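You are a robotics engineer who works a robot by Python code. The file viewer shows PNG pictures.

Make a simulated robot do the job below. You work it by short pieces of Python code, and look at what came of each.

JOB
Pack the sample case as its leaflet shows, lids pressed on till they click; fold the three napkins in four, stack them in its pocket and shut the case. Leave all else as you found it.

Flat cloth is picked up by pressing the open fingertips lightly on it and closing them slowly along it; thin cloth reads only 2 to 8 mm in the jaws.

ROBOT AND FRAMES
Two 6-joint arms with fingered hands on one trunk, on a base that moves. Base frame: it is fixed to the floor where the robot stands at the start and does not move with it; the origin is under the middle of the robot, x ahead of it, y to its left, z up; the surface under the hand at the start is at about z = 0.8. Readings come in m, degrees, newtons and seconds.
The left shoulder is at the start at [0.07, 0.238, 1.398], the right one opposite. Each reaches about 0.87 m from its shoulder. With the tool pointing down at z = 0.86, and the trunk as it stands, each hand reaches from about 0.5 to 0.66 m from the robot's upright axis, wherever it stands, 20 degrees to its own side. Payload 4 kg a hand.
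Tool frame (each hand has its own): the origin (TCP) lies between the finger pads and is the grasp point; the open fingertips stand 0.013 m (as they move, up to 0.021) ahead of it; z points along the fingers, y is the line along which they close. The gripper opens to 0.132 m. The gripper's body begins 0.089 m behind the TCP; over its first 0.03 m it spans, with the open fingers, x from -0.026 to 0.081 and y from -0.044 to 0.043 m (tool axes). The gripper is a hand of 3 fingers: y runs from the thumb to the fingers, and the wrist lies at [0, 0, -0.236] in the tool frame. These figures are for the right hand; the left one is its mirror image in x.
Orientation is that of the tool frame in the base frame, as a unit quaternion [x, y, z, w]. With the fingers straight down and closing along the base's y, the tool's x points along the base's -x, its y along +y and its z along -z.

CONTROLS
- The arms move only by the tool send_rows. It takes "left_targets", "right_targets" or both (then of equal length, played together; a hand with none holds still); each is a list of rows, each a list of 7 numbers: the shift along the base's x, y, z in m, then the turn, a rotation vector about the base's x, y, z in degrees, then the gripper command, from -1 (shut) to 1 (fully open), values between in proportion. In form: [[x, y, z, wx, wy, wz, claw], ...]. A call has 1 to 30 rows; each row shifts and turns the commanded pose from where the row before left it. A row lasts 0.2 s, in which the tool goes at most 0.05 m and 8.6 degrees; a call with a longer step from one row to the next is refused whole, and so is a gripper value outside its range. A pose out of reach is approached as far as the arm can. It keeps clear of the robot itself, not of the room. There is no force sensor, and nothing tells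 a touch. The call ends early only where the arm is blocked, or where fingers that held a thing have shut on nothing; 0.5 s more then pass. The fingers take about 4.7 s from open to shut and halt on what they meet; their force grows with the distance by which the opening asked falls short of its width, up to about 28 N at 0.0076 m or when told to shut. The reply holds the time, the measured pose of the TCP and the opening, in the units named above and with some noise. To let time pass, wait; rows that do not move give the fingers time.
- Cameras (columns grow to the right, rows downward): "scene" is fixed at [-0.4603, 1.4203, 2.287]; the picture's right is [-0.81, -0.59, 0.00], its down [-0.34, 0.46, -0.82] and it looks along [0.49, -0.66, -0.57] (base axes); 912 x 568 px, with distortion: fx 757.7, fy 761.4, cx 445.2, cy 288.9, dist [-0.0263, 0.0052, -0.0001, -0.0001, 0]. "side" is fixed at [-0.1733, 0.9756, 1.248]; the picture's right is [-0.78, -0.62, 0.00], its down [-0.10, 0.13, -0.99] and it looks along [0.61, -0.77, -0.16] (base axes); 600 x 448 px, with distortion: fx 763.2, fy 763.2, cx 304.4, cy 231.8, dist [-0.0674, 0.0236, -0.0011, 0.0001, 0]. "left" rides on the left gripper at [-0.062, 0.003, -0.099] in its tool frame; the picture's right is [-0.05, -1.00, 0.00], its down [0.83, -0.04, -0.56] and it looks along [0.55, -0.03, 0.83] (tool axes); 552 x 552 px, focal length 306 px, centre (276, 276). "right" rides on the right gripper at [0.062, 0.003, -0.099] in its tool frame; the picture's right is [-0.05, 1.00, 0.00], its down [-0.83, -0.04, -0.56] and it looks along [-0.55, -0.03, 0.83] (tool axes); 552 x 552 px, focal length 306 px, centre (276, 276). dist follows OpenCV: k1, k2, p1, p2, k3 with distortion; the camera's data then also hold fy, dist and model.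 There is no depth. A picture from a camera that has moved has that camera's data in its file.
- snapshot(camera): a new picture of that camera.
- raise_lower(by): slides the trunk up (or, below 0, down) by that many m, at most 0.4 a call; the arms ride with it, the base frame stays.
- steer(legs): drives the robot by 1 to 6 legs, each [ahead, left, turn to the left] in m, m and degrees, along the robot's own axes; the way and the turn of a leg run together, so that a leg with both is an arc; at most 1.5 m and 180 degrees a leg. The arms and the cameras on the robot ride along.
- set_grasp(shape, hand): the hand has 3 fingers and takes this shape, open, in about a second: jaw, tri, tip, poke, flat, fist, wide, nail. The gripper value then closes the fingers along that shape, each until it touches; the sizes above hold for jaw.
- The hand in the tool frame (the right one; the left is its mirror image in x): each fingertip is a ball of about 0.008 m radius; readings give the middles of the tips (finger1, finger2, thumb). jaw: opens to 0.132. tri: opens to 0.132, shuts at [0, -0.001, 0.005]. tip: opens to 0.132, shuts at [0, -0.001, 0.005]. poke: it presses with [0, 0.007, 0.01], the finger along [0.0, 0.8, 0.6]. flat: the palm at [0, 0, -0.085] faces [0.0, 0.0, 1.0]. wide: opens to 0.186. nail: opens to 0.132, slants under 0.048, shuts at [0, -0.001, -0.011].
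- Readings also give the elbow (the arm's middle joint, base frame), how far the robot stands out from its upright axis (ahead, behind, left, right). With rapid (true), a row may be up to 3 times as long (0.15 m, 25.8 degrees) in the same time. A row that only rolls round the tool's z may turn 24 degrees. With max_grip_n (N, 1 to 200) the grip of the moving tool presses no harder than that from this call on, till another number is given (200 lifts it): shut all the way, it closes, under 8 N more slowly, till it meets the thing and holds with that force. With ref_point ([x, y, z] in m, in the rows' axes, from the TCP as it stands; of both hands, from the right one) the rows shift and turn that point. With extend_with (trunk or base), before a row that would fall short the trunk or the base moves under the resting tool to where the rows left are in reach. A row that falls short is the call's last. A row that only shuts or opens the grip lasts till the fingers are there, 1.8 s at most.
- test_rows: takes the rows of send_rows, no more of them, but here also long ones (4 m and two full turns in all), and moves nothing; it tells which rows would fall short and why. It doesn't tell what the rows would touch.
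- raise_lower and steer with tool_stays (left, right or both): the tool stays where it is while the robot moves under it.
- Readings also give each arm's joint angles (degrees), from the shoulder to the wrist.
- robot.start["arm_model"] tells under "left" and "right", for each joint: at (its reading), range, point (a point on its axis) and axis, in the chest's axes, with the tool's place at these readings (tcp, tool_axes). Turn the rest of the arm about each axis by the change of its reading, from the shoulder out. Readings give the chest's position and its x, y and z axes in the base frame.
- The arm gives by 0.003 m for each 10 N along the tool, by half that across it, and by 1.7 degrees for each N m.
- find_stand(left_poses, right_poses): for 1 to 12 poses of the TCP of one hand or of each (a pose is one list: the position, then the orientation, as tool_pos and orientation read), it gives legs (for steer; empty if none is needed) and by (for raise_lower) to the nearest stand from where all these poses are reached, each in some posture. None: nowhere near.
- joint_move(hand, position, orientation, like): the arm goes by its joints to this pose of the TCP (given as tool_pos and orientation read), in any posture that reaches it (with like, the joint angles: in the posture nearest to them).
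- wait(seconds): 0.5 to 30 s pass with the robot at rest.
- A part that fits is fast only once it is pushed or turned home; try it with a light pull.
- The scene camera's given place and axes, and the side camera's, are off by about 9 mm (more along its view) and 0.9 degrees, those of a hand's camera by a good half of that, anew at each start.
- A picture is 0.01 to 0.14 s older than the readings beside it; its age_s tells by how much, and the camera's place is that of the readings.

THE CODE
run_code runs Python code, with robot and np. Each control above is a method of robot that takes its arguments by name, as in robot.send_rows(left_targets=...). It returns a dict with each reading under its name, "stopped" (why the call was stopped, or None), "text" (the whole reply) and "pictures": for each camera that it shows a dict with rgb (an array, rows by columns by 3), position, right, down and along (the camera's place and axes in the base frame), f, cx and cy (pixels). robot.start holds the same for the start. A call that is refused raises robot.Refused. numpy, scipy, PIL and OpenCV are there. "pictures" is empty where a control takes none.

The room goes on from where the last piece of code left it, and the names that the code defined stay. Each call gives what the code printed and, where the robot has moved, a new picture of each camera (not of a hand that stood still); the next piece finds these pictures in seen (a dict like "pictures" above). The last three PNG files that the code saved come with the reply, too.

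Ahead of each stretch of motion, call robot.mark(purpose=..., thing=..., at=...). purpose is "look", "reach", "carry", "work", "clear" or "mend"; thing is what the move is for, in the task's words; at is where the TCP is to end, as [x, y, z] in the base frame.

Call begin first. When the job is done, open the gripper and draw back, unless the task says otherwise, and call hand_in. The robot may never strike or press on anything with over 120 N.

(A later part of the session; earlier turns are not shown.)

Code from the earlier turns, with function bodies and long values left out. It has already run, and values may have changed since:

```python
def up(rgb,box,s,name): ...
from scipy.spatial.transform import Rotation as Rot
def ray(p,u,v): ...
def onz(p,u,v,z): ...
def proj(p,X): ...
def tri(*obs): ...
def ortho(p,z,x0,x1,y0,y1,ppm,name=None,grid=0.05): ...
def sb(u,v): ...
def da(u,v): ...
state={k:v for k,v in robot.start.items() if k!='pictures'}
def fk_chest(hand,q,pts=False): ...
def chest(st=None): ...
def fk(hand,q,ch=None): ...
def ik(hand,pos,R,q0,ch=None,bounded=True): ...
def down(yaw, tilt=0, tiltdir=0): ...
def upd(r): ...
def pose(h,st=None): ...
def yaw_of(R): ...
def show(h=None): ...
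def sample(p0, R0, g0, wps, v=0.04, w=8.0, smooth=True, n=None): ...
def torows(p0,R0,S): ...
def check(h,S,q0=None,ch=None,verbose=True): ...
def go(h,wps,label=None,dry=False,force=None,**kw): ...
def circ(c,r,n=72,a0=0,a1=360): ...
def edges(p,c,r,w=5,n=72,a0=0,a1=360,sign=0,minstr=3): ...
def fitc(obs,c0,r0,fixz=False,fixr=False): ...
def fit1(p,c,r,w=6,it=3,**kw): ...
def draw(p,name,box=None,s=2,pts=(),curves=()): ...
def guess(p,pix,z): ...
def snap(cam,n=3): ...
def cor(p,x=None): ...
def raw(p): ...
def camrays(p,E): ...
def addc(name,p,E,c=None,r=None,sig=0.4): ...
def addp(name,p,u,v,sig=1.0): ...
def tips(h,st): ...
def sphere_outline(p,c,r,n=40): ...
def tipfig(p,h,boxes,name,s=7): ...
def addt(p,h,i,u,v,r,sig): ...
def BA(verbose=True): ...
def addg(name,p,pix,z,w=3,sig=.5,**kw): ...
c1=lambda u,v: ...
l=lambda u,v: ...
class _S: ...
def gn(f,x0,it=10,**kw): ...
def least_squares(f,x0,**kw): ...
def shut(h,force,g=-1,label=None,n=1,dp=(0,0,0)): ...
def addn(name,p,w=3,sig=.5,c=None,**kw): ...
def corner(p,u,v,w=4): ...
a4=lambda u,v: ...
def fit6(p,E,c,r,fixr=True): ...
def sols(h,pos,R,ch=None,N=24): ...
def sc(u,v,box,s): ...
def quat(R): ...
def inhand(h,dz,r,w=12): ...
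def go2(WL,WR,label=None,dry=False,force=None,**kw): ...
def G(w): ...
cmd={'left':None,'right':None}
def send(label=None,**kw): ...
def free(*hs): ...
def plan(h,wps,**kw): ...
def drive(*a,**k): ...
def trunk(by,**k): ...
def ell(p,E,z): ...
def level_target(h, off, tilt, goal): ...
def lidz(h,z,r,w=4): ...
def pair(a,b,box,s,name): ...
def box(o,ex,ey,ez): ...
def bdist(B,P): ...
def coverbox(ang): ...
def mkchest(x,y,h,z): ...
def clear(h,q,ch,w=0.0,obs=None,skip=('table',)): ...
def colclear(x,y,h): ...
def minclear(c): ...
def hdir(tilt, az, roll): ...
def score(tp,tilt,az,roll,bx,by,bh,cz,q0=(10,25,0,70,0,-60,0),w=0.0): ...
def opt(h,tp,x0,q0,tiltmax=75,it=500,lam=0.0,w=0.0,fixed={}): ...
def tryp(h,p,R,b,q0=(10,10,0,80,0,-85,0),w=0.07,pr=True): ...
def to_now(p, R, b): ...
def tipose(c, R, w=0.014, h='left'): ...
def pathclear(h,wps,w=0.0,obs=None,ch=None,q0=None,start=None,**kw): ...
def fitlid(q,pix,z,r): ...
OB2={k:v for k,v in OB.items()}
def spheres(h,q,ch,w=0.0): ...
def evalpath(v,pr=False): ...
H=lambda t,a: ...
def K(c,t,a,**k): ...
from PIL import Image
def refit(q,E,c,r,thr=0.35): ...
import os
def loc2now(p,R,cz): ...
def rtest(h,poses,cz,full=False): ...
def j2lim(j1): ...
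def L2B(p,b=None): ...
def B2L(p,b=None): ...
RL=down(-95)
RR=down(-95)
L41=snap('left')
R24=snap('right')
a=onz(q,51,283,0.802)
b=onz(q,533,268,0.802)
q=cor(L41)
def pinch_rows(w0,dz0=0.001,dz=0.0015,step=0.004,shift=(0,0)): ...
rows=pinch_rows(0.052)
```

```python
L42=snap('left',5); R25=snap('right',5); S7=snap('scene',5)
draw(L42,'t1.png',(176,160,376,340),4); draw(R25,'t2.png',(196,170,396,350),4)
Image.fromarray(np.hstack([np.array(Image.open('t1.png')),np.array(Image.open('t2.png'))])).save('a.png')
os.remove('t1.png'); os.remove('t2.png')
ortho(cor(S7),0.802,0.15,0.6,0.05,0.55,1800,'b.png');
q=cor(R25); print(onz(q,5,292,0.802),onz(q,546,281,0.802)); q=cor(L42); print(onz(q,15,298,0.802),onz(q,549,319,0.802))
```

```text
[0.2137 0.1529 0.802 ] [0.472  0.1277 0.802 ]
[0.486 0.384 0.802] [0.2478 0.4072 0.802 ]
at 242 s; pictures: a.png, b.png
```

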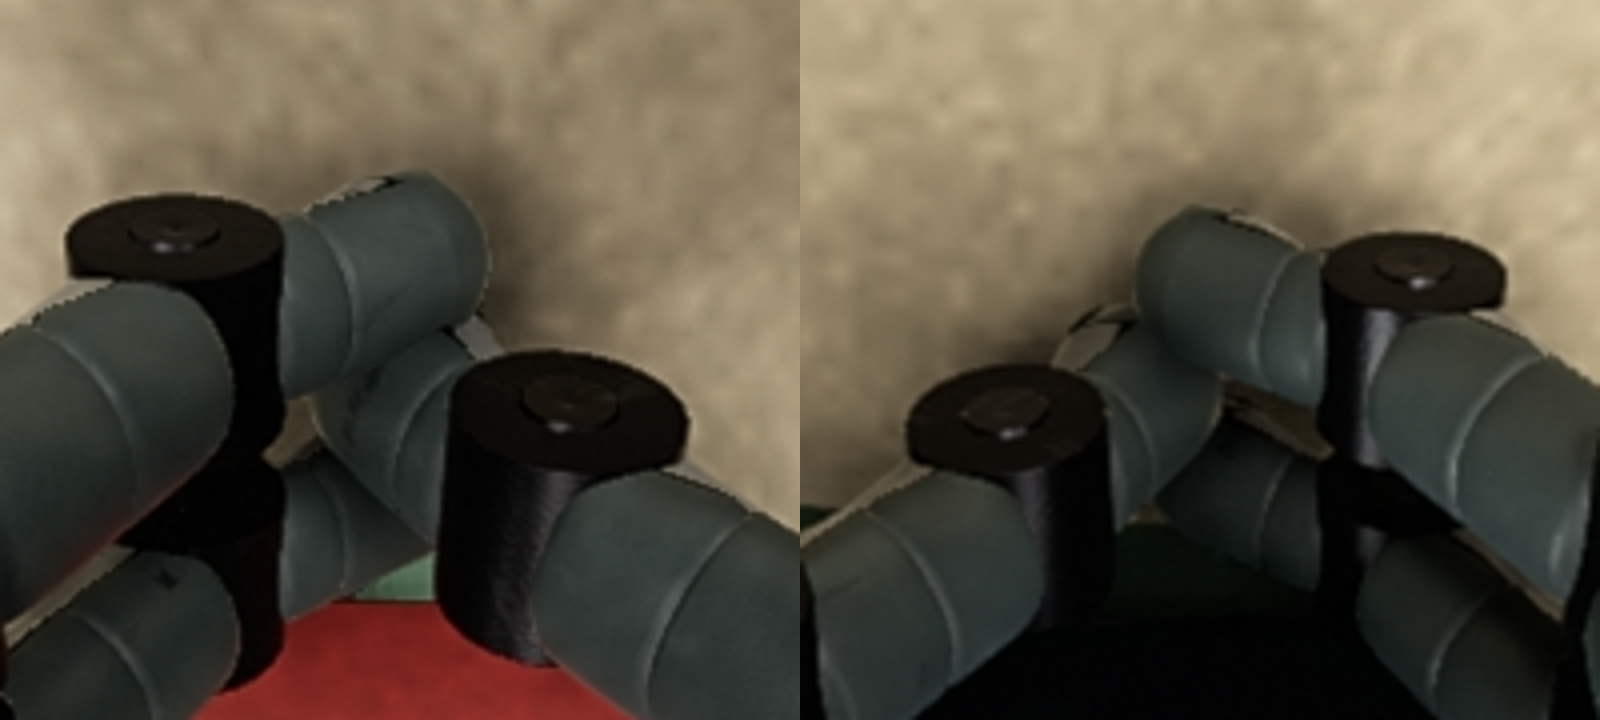

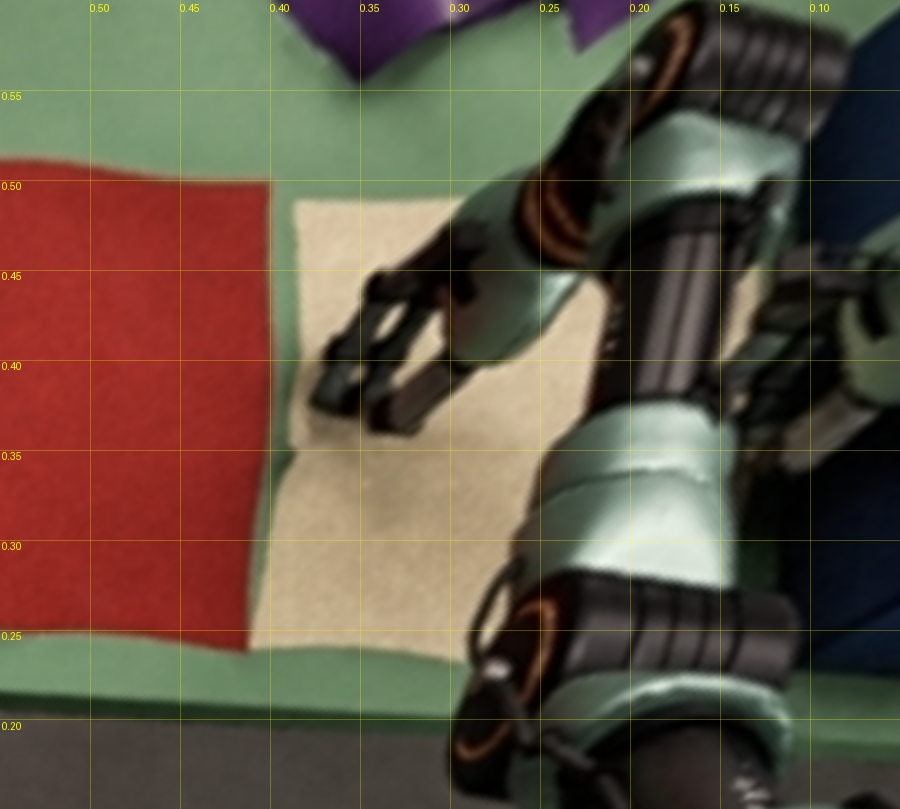

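```python
robot.mark(purpose='mend',thing='beige napkin (pinch again)',at=[0.364,0.368,0.812])
# fingers are on the far side (+x); leaning the tool toward +x lowers the thumb side
RL=down(-95,1.4,-5); RR=down(-95,1.4,-5)
print((RL@np.array([0,0.034,0.0053]))[2],(RL@np.array([0,-0.035,0.0043]))[2])
WL=[dict(p=np.array([0.372,0.364,0.821]),v=0.004),dict(p=np.array([0.365,0.368,0.821]),R=RL,g=G(0.056),n=11),dict(p=np.array([0.365,0.368,0.8165]),n=2),dict(p=np.array([0.365,0.368,0.811]),v=0.002)]
WR=[dict(p=np.array([0.353,0.156,0.821]),v=0.004),dict(p=np.array([0.347,0.161,0.821]),R=RR,g=G(0.056),n=11),dict(p=np.array([0.347,0.161,0.8165]),n=2),dict(p=np.array([0.347,0.161,0.8105]),v=0.002)]
go2(WL,WR,'regrip beige')
print(state['left_fingertips'],state['right_fingertips'])
print([np.round(t[2],4) for t in tips('left',state)],[np.round(t[2],4) for t in tips('right',state)])
```

```text
-0.004467723838650063 -0.005153842641401948
left [0.3647 0.3678 0.8148] yaw -95.1 z [ 0.02  -0.001 -1.   ] open 0.0558 q [37.4, -13.6, 0.0, 50.6, -11.0, -87.7, 9.3]
right [0.3468 0.1606 0.8146] yaw -94.7 z [ 0.018  0.001 -1.   ] open 0.0547 q [38.9, -14.5, 0.0, 47.7, -11.3, -86.5, 8.6]
t 245.8 base [-0.242, 0.3201, -5.6] chest [-0.2406, 0.3189, 1.3172] stopped None
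  off [-0.0003 -0.0002  0.0038] [-0.0002 -0.0004  0.0041]
[[-0.0124, 0.0354, 0.0056], [0.0122, 0.0352, 0.0045], [0.0002, -0.0365, 0.0045]] [[0.0127, 0.035, 0.0067], [-0.0109, 0.0358, 0.0059], [0.0007, -0.0372, 0.0047]]
[np.float64(0.8099), np.float64(0.811), np.float64(0.8096)] [np.float64(0.8086), np.float64(0.8093), np.float64(0.8092)]
at 246 s; pictures: scene, right, left, side
```

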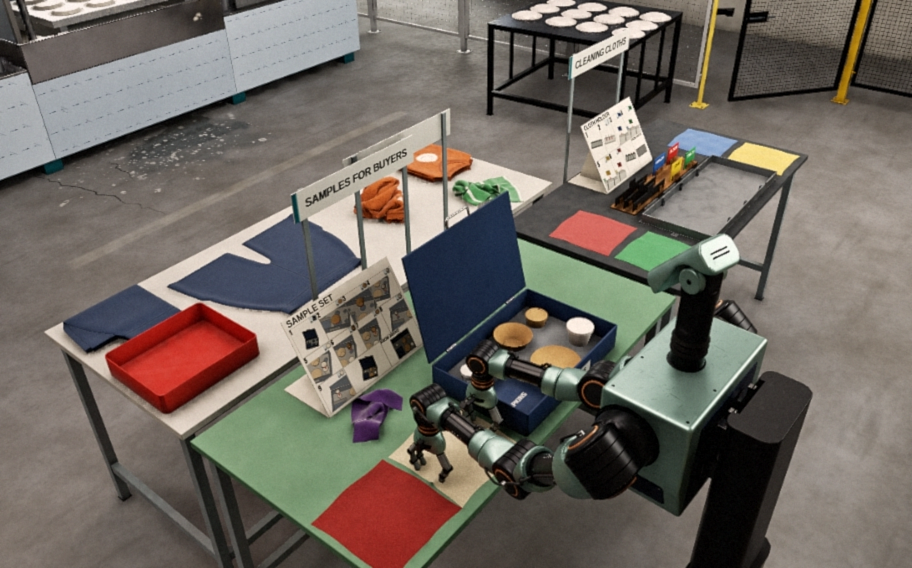

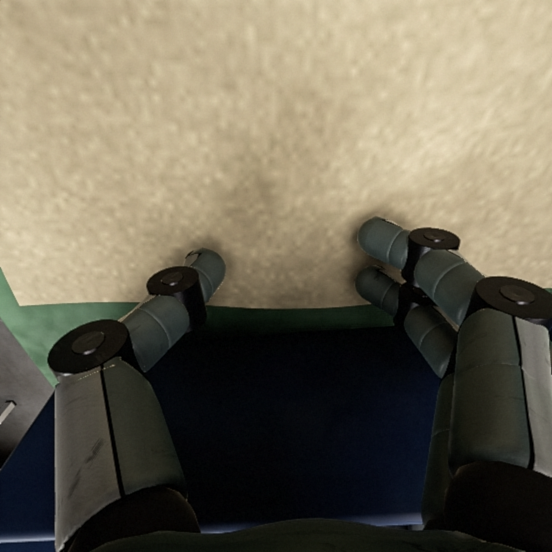

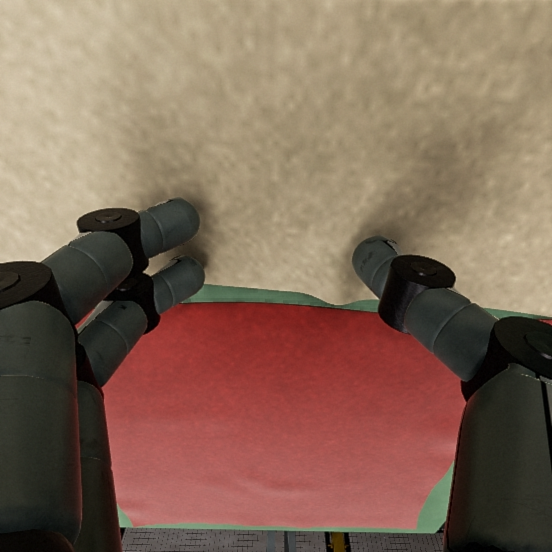

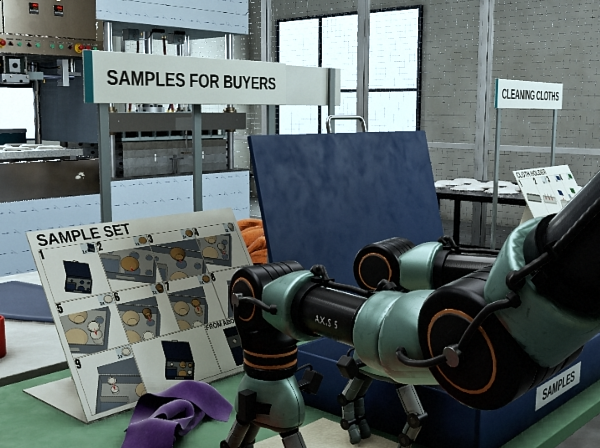

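```python
rows=[[0,0,0.00002*(-1)**i,0,0,0,float(G(w))] for i,w in enumerate(np.arange(0.052,0.027,-0.004))]
r=send('pinch beige a',left_targets=rows,right_targets=rows); show(); print(cmd['left'][0],cmd['right'][0])
print(state['left_fingertips'],state['right_fingertips'])
print([np.round(t[2],4) for t in tips('left',state)],[np.round(t[2],4) for t in tips('right',state)])
```

```text
STOPPED stopped in row 5 (right hand): the held thing left the tool; the commanded pose is now the measured one
left [0.3658 0.3682 0.8144] yaw -95.1 z [ 0.021 -0.002 -1.   ] open 0.0173 q [37.2, -13.6, 0.0, 51.1, -11.1, -87.7, 9.3]
right [0.3476 0.1605 0.8154] yaw -94.7 z [ 0.017  0.002 -1.   ] open 0.0401 q [38.7, -14.5, 0.0, 48.3, -11.3, -86.8, 8.5]
t 249.2 base [-0.242, 0.3201, -5.6] chest [-0.2393, 0.319, 1.317] stopped stopped in row 5 (right hand): the held thing left the tool; the commanded pose is now the measured one
Traceback (most recent call last):
  File "code120", line 2, in <module>
    r=send('pinch beige a',left_targets=rows,right_targets=rows); show(); print(cmd['left'][0],cmd['right'][0])
                                                                                ~~~~~~~~~~~^^^
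TypeError: 'NoneType' object is not subscriptable
at 249 s; pictures: scene, right, left, side
```

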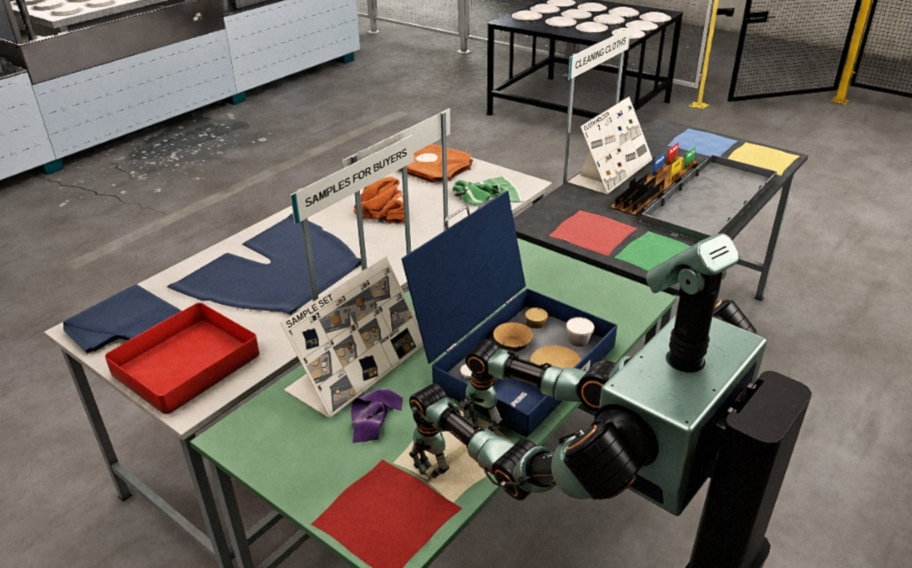

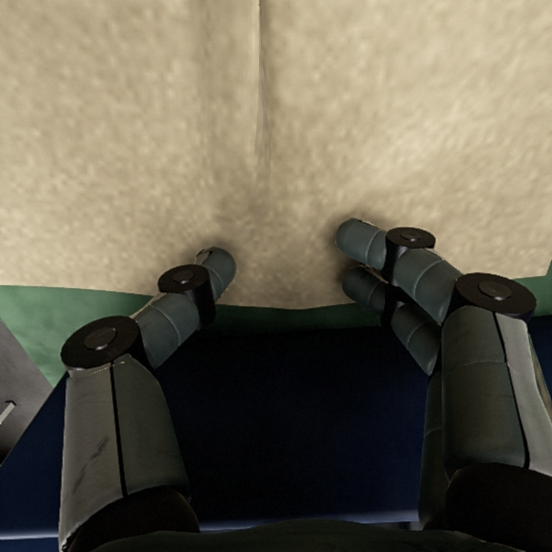

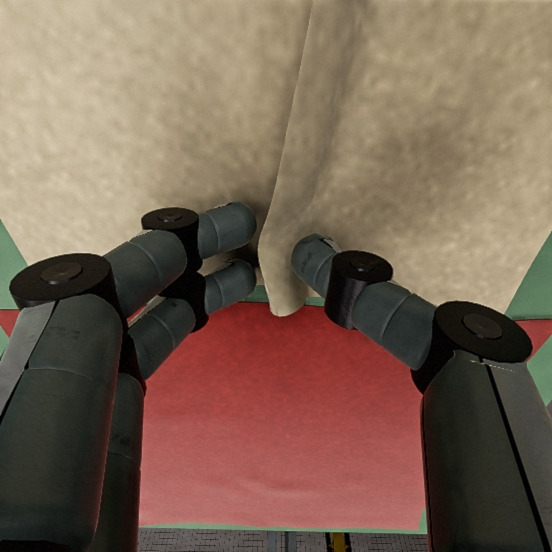

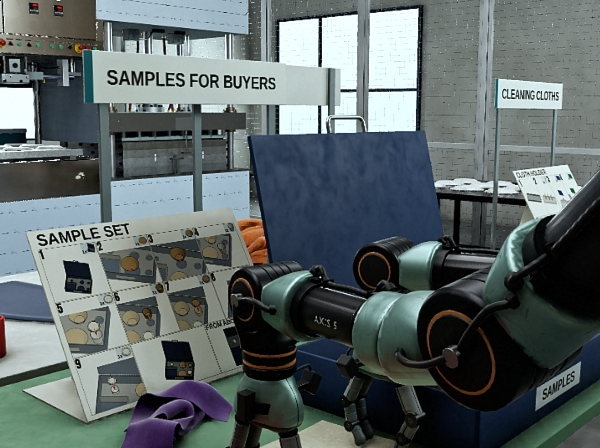

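```python
print(state['left_fingertips'],state['right_fingertips'])
gl=float(G(0.017)); gr=float(G(0.040))
rl=[[0,0,-0.0005,0,0,0,gl],[0,0,0,0,0,0,-1.0]]
rr=[[0,0,-0.003,0,0,0,gr],[0,0,0,0,0,0,-1.0]]
r=send('pinch beige b',left_targets=rl,right_targets=rr); show()
print(state['left_fingertips'],state['right_fingertips'])
```

```text
[[-0.0116, 0.0154, 0.0047], [0.0124, 0.0151, 0.0042], [-0.0001, -0.014, 0.0027]] [[0.012, 0.026, 0.0057], [-0.0118, 0.0282, 0.0062], [-0.0006, -0.0324, 0.0055]]
left [0.3658 0.3676 0.8158] yaw -94.9 z [ 0.025 -0.004 -1.   ] open 0.0 q [37.2, -13.7, 0.0, 51.1, -11.0, -87.6, 9.3]
right [0.3485 0.1614 0.8148] yaw -94.7 z [ 0.024  0.003 -1.   ] open 0.0 q [39.0, -14.5, 0.0, 47.7, -11.2, -86.1, 8.6]
t 251.5 base [-0.242, 0.3201, -5.6] chest [-0.2406, 0.3191, 1.3171] stopped None
[[-0.0117, 0.0041, 0.0063], [0.0123, 0.0053, 0.0049], [0.0, -0.0085, 0.0036]] [[0.012, 0.0013, 0.0057], [-0.0123, 0.0012, 0.0051], [0.0001, -0.0101, 0.0038]]
at 252 s; pictures: scene, right, left, side
```

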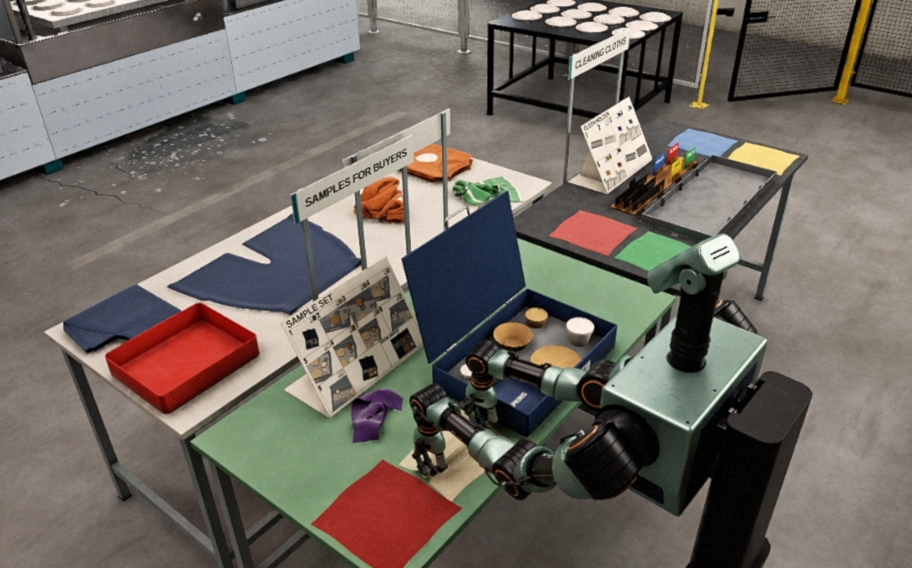

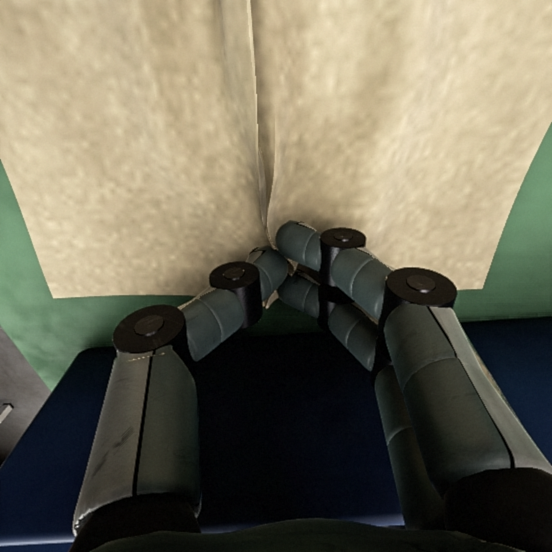

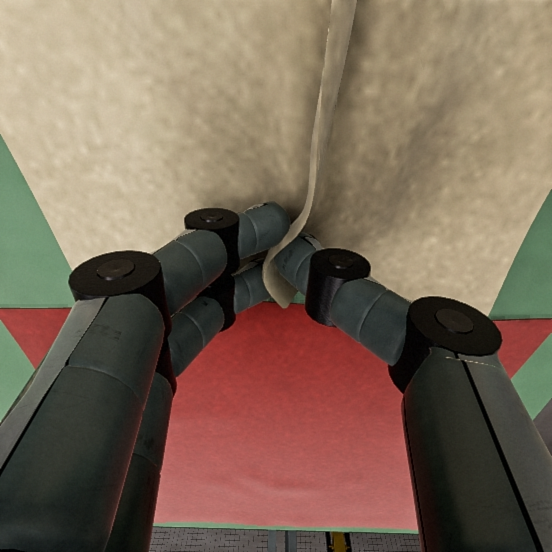

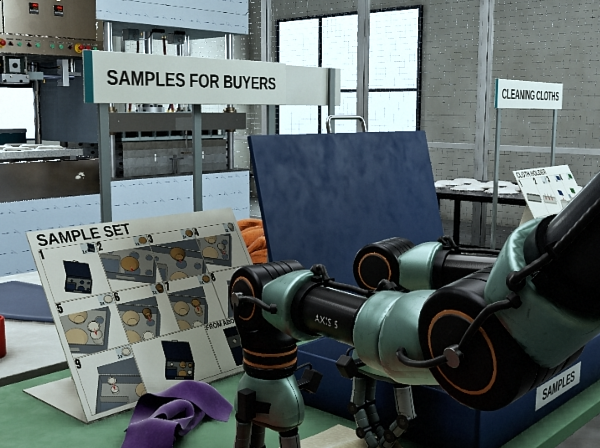

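```python
L43=snap('left',5); R26=snap('right',5)
draw(L43,'t1.png',(196,170,376,350),4.5); draw(R26,'t2.png',(196,170,376,350),4.5)
Image.fromarray(np.hstack([np.array(Image.open('t1.png')),np.array(Image.open('t2.png'))])).save('a.png')
os.remove('t1.png'); os.remove('t2.png')
q=cor(R26); a=onz(q,51,298,0.802); b=onz(q,483,288,0.802); print(a,b,B2L(a)[0]-B2L(pose('right')[0])[0],B2L(b)[0]-B2L(pose('right')[0])[0])
q=cor(L43); a=onz(q,80,300,0.802); b=onz(q,488,316,0.802); print(a,b,B2L(a)[0]-B2L(pose('left')[0])[0],B2L(b)[0]-B2L(pose('left')[0])[0])
```

```text
[0.2335 0.1556 0.802 ] [0.4399 0.1315 0.802 ] -0.11390928763858021 0.09384787170132569
[0.4541 0.3938 0.802 ] [0.2709 0.407  0.802 ] 0.08531434337500521 -0.09832964776941366
at 252 s; pictures: a.png
```

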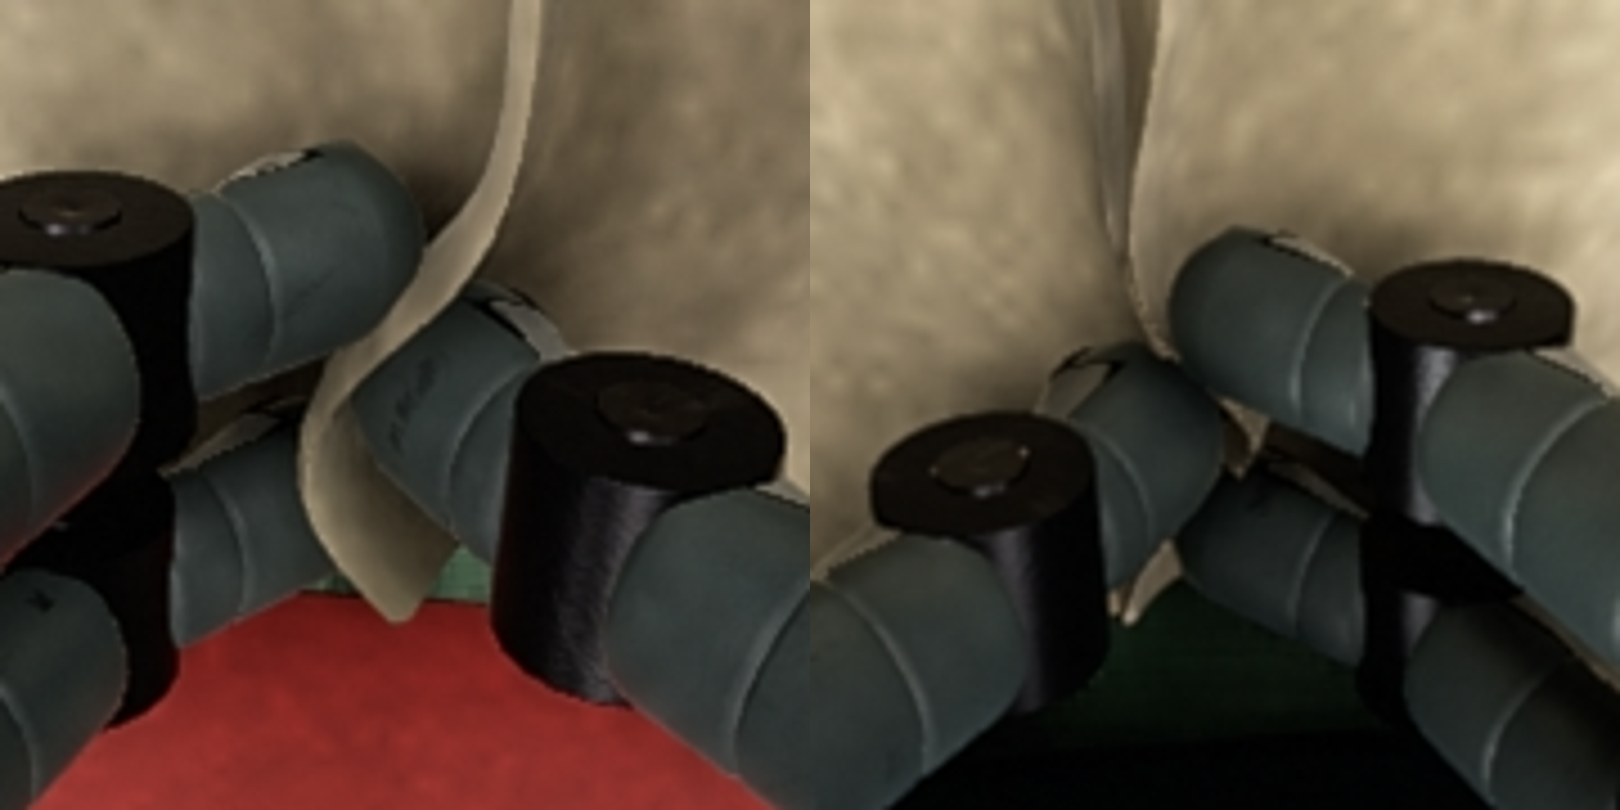

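```python
robot.mark(purpose='work',thing='beige napkin (first fold)',at=[0.366,0.368,0.965])
trunk(0.05)
print(state['left_fingertips'],state['right_fingertips'])
```

```text
left [0.3656 0.3683 0.8615] yaw -95.0 z [ 0.021 -0.002 -1.   ] open 0.0 q [36.8, -13.6, 0.0, 51.2, -11.1, -87.4, 9.2]
right [0.3483 0.1606 0.8606] yaw -94.7 z [ 0.021  0.001 -1.   ] open 0.0 q [38.6, -14.5, 0.0, 47.8, -11.3, -85.9, 8.6]
t 252.8 base [-0.242, 0.3201, -5.6] chest [-0.2378, 0.3188, 1.367] stopped None
[[-0.0117, 0.0041, 0.0063], [0.0112, 0.006, 0.0048], [0.0, -0.0085, 0.0036]] [[0.012, 0.0013, 0.0057], [-0.0123, 0.0012, 0.0051], [0.0001, -0.0101, 0.0038]]
at 253 s; pictures: scene, right, left, side
```

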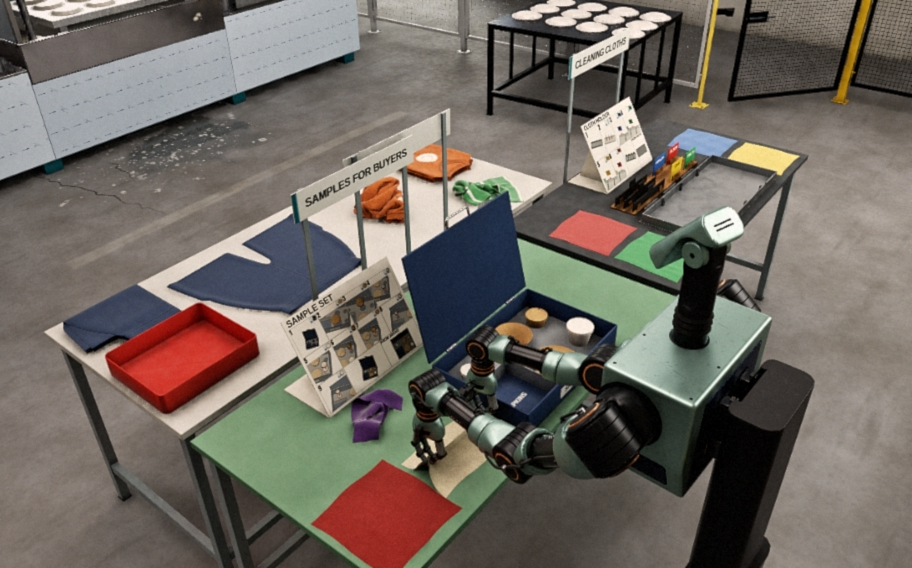

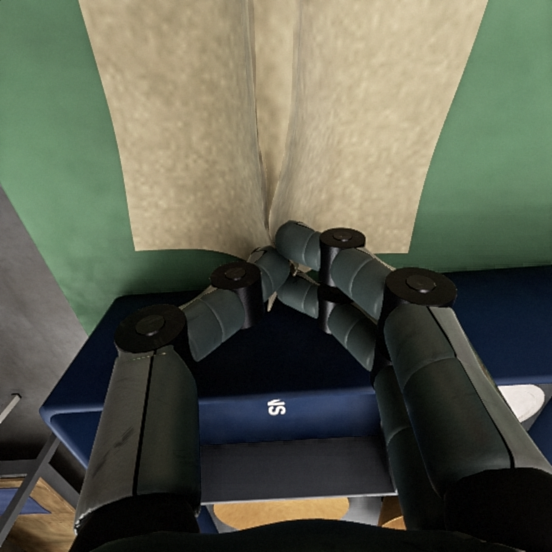

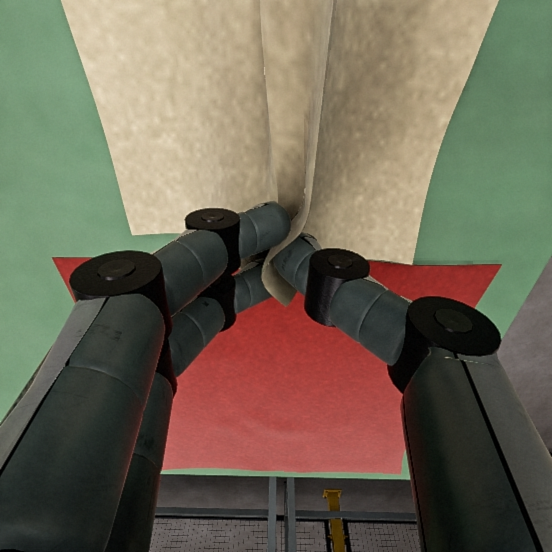

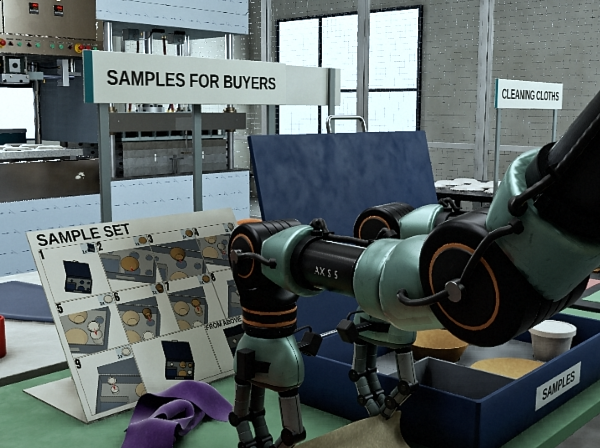

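```python
trunk(0.095)
S8=snap('scene',5); D12=snap('side',5)
draw(S8,'a.png',(370,340,530,520),5)
draw(D12,'b.png',(180,260,480,448),3.5)
```

```text
left [0.3663 0.3681 0.9562] yaw -95.0 z [ 0.021 -0.002 -1.   ] open 0.0 q [37.0, -13.6, 0.0, 50.8, -11.1, -87.3, 9.3]
right [0.3484 0.1604 0.9552] yaw -94.7 z [ 0.02   0.002 -1.   ] open 0.0 q [38.6, -14.5, 0.0, 47.7, -11.3, -85.9, 8.6]
t 254.6 base [-0.242, 0.3201, -5.6] chest [-0.2377, 0.3188, 1.4618] stopped None
at 256 s; pictures: scene, right, left, side, a.png, b.png
```

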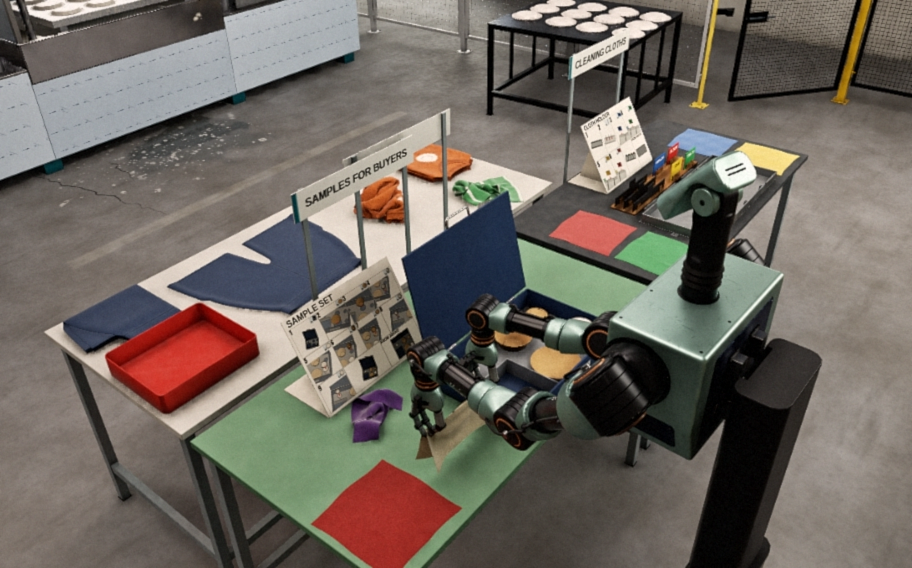

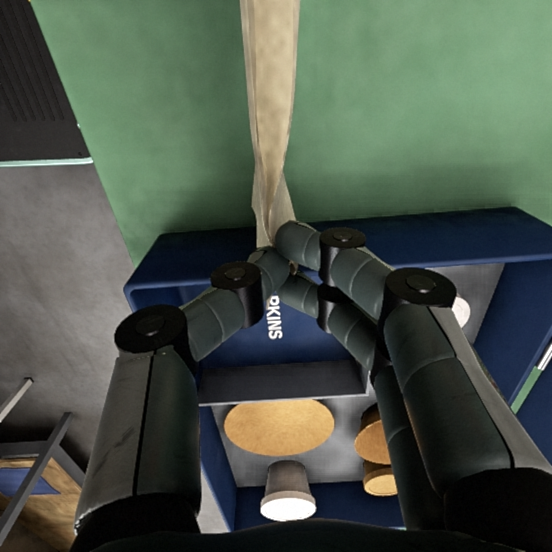

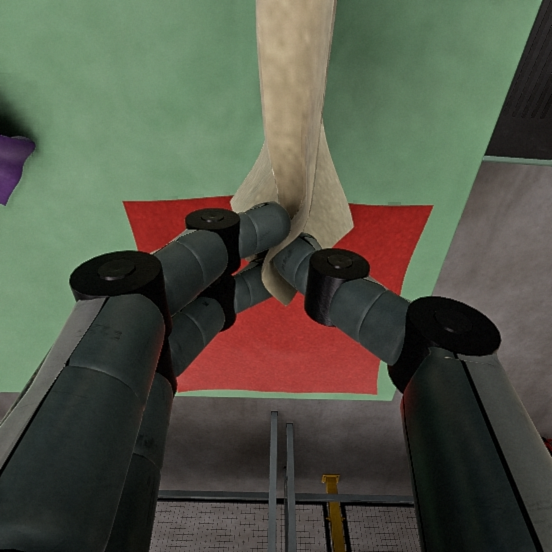

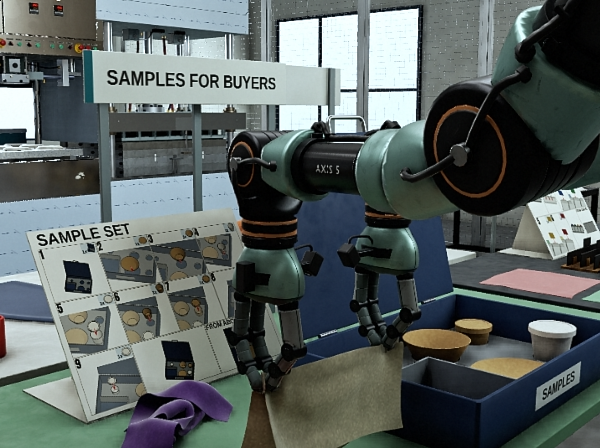

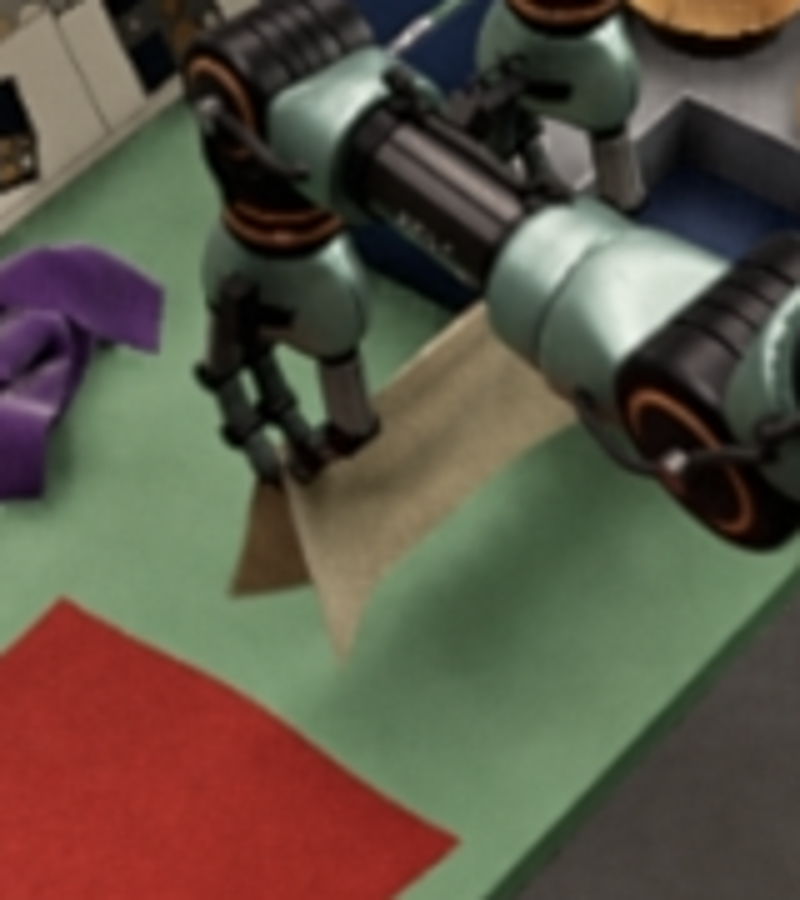

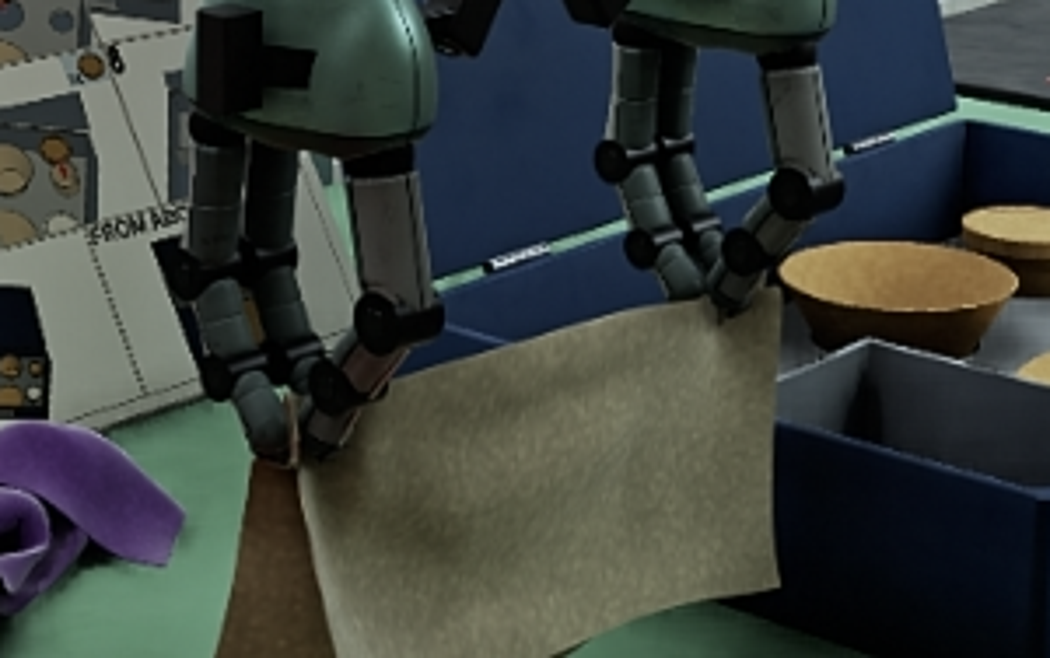

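```python
L44=snap('left',4); R27=snap('right',4)
print(tri((cor(S8),438.5,473),(cor(L44),354,227)),tri((cor(S8),416,459),(cor(L44),231,205)),tri((cor(D12),403,428),(cor(R27),253,205)))
def Rlean(yaw,pitch,lat,hd):
    # pitch: fingers point ahead (+); lat: fingers point to the robot's left (+)
    a=np.radians(hd); f=np.array([np.cos(a),np.sin(a),0]); l=np.array([-np.sin(a),np.cos(a),0])
    return Rot.from_rotvec(-l*np.radians(pitch)).as_matrix()@Rot.from_rotvec(f*np.radians(lat)).as_matrix()@down(yaw)
print(Rlean(-95,20,0,-5)[:,2],Rlean(-95,0,20,-5)[:,2])
def margins(h,W,ch=None,q0=None,start=None,w=0.0,obs=None,**kw):
    S=sample(*start,W,**kw) if start else plan(h,W,**kw)[0]
    qs,es=check(h,S,q0,ch,False)
    m=qs[:,1]-j2lim(qs[:,0]); worst={}
    for i,q_ in enumerate(qs):
        for k,v in clear(h,q_,ch or chest(),w,obs or OB2).items():
            if k not in worst or v[0]<worst[k][0]: worst[k]=(v[0],v[1],i)
    print(h,'n',len(S),'err %.2f'%max(es),'j2 margin min %.1f at %d'%(m.min(),m.argmin()),'j4 min %.0f'%qs[:,3].min(),'j6',qs[:,5].min().round(),'j7',qs[:,6].min().round(),qs[:,6].max().round(),{k:v for k,v in worst.items() if v[0]<0.04})
    return qs
def laypath(h,prof,yaw=-95,hd=-5.6,v=0.015):
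    p0=pose(h)[0]; a=np.radians(hd); f=np.array([np.cos(a),np.sin(a),0]); s=-1 if h=='left' else 1
    return [dict(p=np.r_[(p0+f*dx)[:2],z],R=Rlean(yaw,pt,s*lt,hd),v=(vv or v)) for dx,z,pt,lt,vv in prof]
prof=[(0.09,0.952,23,0,0.025),(0.062,0.922,21,0,None),(0.025,0.897,17,1,None),(-0.025,0.868,11,3,None),(-0.07,0.842,5,5,None),(-0.098,0.826,1,6,0.01)]
WL=laypath('left',prof); WR=laypath('right',prof)
print(margins('left',WL)[:,:4].round()); margins('right',WR);
go2(WL,WR,dry=True)
```

```text
(array([0.3154, 0.3992, 0.8632]), [array([-0.1, -0. ]), array([ 0.3, -0.2])]) (array([0.3964, 0.3856, 0.8515]), [array([-0.3, -0.1]), array([ 1.2, -0.6])]) (array([0.3236, 0.1461, 0.8309]), [array([-0.4,  0.1]), array([-0.5,  0.6])])
[ 0.3407 -0.0298 -0.9397] [ 0.0298  0.3407 -0.9397]
left n 21 err 0.00 j2 margin min -1.8 at 17 j4 min 42 j6 -83.0 j7 6.0 12.0 {}
[[ 38. -13.   0.  49.]
 [ 38. -13.   0.  48.]
 [ 39. -13.   0.  46.]
 [ 39. -13.   0.  44.]
 [ 38. -13.   0.  42.]
 [ 37. -13.   0.  43.]
 [ 35. -13.   0.  44.]
 [ 34. -13.   0.  46.]
 [ 32. -13.   0.  47.]
 [ 30. -13.   0.  49.]
 [ 29. -13.   0.  50.]
 [ 27. -13.   0.  51.]
 [ 26. -13.   0.  52.]
 [ 25. -12.   0.  53.]
 [ 24. -12.   0.  53.]
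 [ 23. -12.   0.  54.]
 [ 22. -12.   0.  54.]
 [ 21. -12.   0.  54.]
 [ 21. -11.   0.  54.]
 [ 20. -11.   0.  54.]
 [ 20. -11.   0.  53.]]
right n 21 err 0.00 j2 margin min -2.4 at 20 j4 min 39 j6 -82.0 j7 5.0 12.0 {'case': (0.019, 34, 17), 'front': (0.034, 38, 16)}
left n 21 maxerr 0.00 qmin [ 20. -13.   0.  42. -15. -83.   6.] qmax [ 39. -11.   0.  54.  -5. -60.  12.] end [ 20. -11.   0.  53.  -5. -72.   6.]
right n 21 maxerr 0.00 qmin [ 21. -14.   0.  39. -16. -82.   5.] qmax [ 41. -12.   0.  52.  -6. -58.  12.] end [ 21. -12.   0.  51.  -6. -71.   5.]
left hand would fall short: row 11, 12, 13, 14, 15, 16, 17, 18, 19, 20, 21 (row 11: the arm would meet the robot's body; short by 0.014 m and 2.0 degrees; no clear posture reaches the last pose from here; it does with the base 0.0 m ahead and -0.1 to the left; it does with the tool turned by [-12.0, -10.0, 1.0] degrees about the base axes; with extend_with the robot looks for a place from which the rows are in reach)
right hand would fall short: row 10, 11, 12, 13, 14, 15, 16, 17, 18, 19, 20, 21 (row 10: the arm would meet the robot's body; short by 0.014 m and 1.0 degrees; no clear posture reaches the last pose from here; it does with the base 0.071 m ahead and 0.071 to the left; it does with the tool turned by [10.0, -11.0, -1.0] degrees about the base axes; with extend_with the robot looks for a place from which the rows are in reach)
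left fingertips at the last pose, as now bent (base frame): [[0.271, 0.365, 0.822], [0.274, 0.389, 0.821], [0.261, 0.378, 0.823]]
right fingertips at the last pose, as now bent (base frame): [[0.253, 0.183, 0.822], [0.25, 0.159, 0.82], [0.24, 0.172, 0.822]]
at 256 s; pictures: scene, side
```

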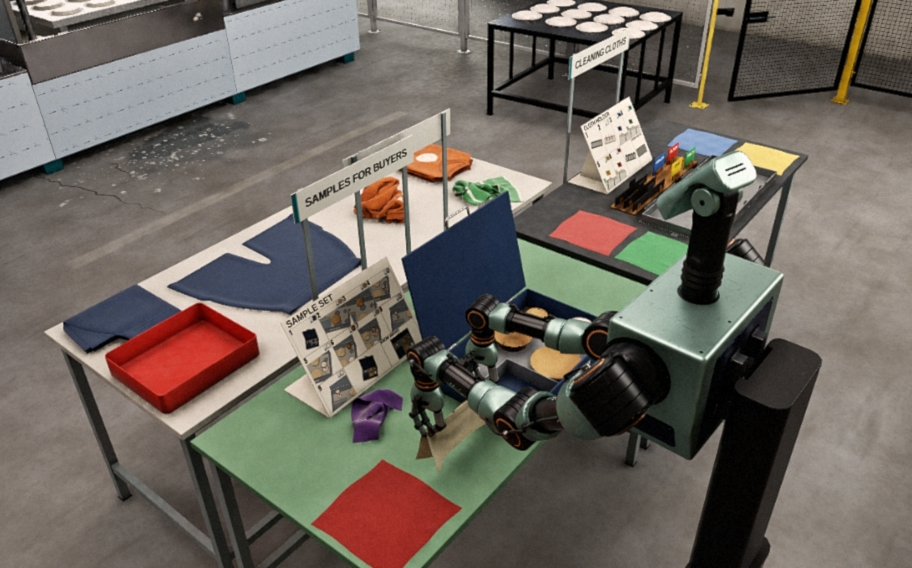

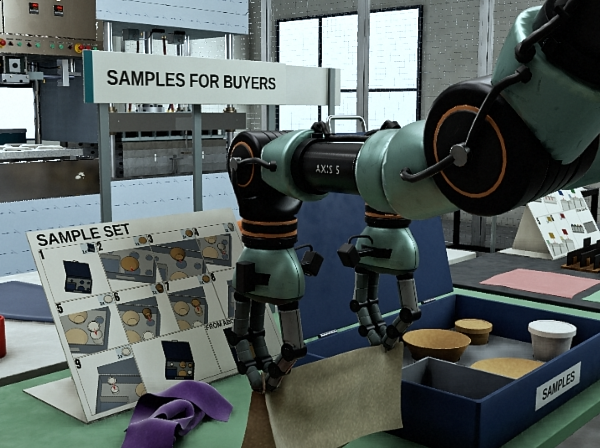

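```python
prof=[(0.125,0.950,30,0,0.025),(0.095,0.918,27,1,None),(0.05,0.890,21,4,None),(-0.005,0.866,13,6,None),(-0.06,0.842,6,9,None),(-0.095,0.825,1,11,0.01)]
WL=laypath('left',prof); WR=laypath('right',prof)
margins('left',WL); margins('right',WR);
go2(WL,WR,dry=True)
```

```text
left n 25 err 0.00 j2 margin min 0.6 at 22 j4 min 30 j6 -84.0 j7 3.0 15.0 {}
right n 25 err 0.00 j2 margin min 0.0 at 23 j4 min 23 j6 -82.0 j7 2.0 16.0 {'case': (0.015, 34, 21), 'front': (0.03, 38, 20)}
left n 25 maxerr 0.00 qmin [ 20. -13.   0.  30. -16. -84.   3.] qmax [ 45.  -9.   0.  53.   3. -46.  15.] end [ 20.  -9.   0.  53.   3. -72.   3.]
right n 25 maxerr 0.00 qmin [ 22. -14.   0.  23. -18. -82.   2.] qmax [ 48. -10.   0.  51.   2. -43.  16.] end [ 22. -10.   0.  51.   2. -71.   2.]
every row is in reach
left fingertips at the last pose, as now bent (base frame): [[0.274, 0.364, 0.823], [0.277, 0.388, 0.82], [0.264, 0.377, 0.823]]
right fingertips at the last pose, as now bent (base frame): [[0.257, 0.183, 0.822], [0.254, 0.159, 0.819], [0.244, 0.172, 0.822]]
at 256 s; pictures: scene, side
```

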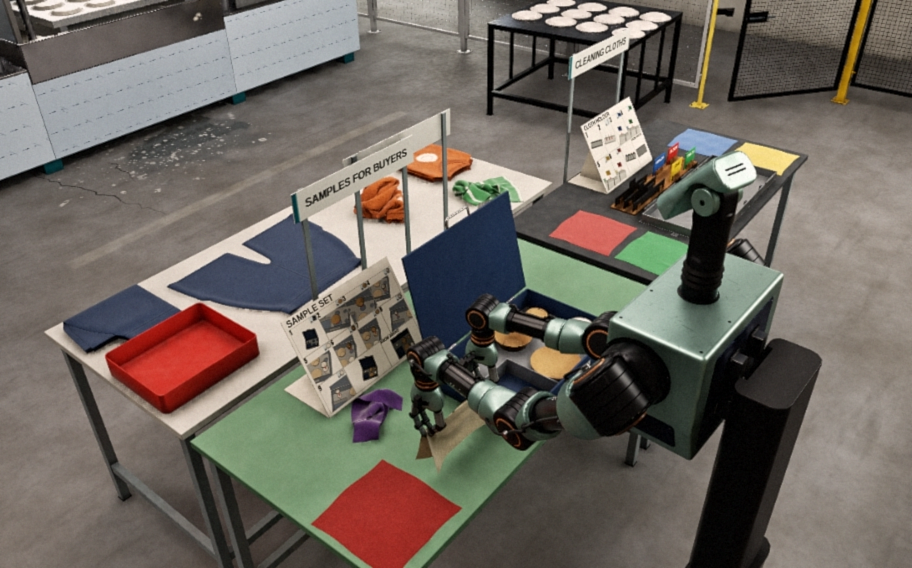

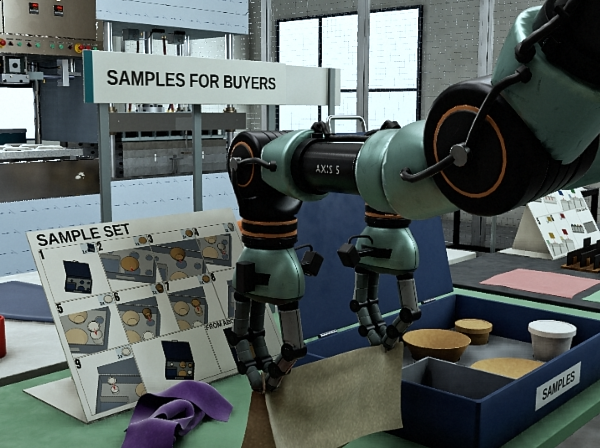

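```python
robot.mark(purpose='work',thing='beige napkin (first fold, lay down)',at=[float(x) for x in WL[-1]['p']])
go2(WL[:4],WR[:4],'lay beige a')
S9=snap('scene',4)
draw(S9,'a.png',(370,340,530,520),5)
```

```text
left [0.3604 0.3681 0.8677] yaw -94.9 z [ 0.219 -0.123 -0.968] open 0.0 q [26.8, -11.0, 0.0, 50.1, -5.6, -63.4, 5.9]
right [0.3429 0.1613 0.8672] yaw -94.7 z [ 0.236  0.079 -0.969] open 0.0 q [28.7, -11.9, 0.0, 46.9, -6.3, -62.4, 5.1]
t 260.0 base [-0.242, 0.3201, -5.6] chest [-0.2387, 0.319, 1.4618] stopped None
  off [-0.0009 -0.0005  0.0017] [-0.0005  0.0004  0.0012]
at 260 s; pictures: scene, right, left, side, a.png
```

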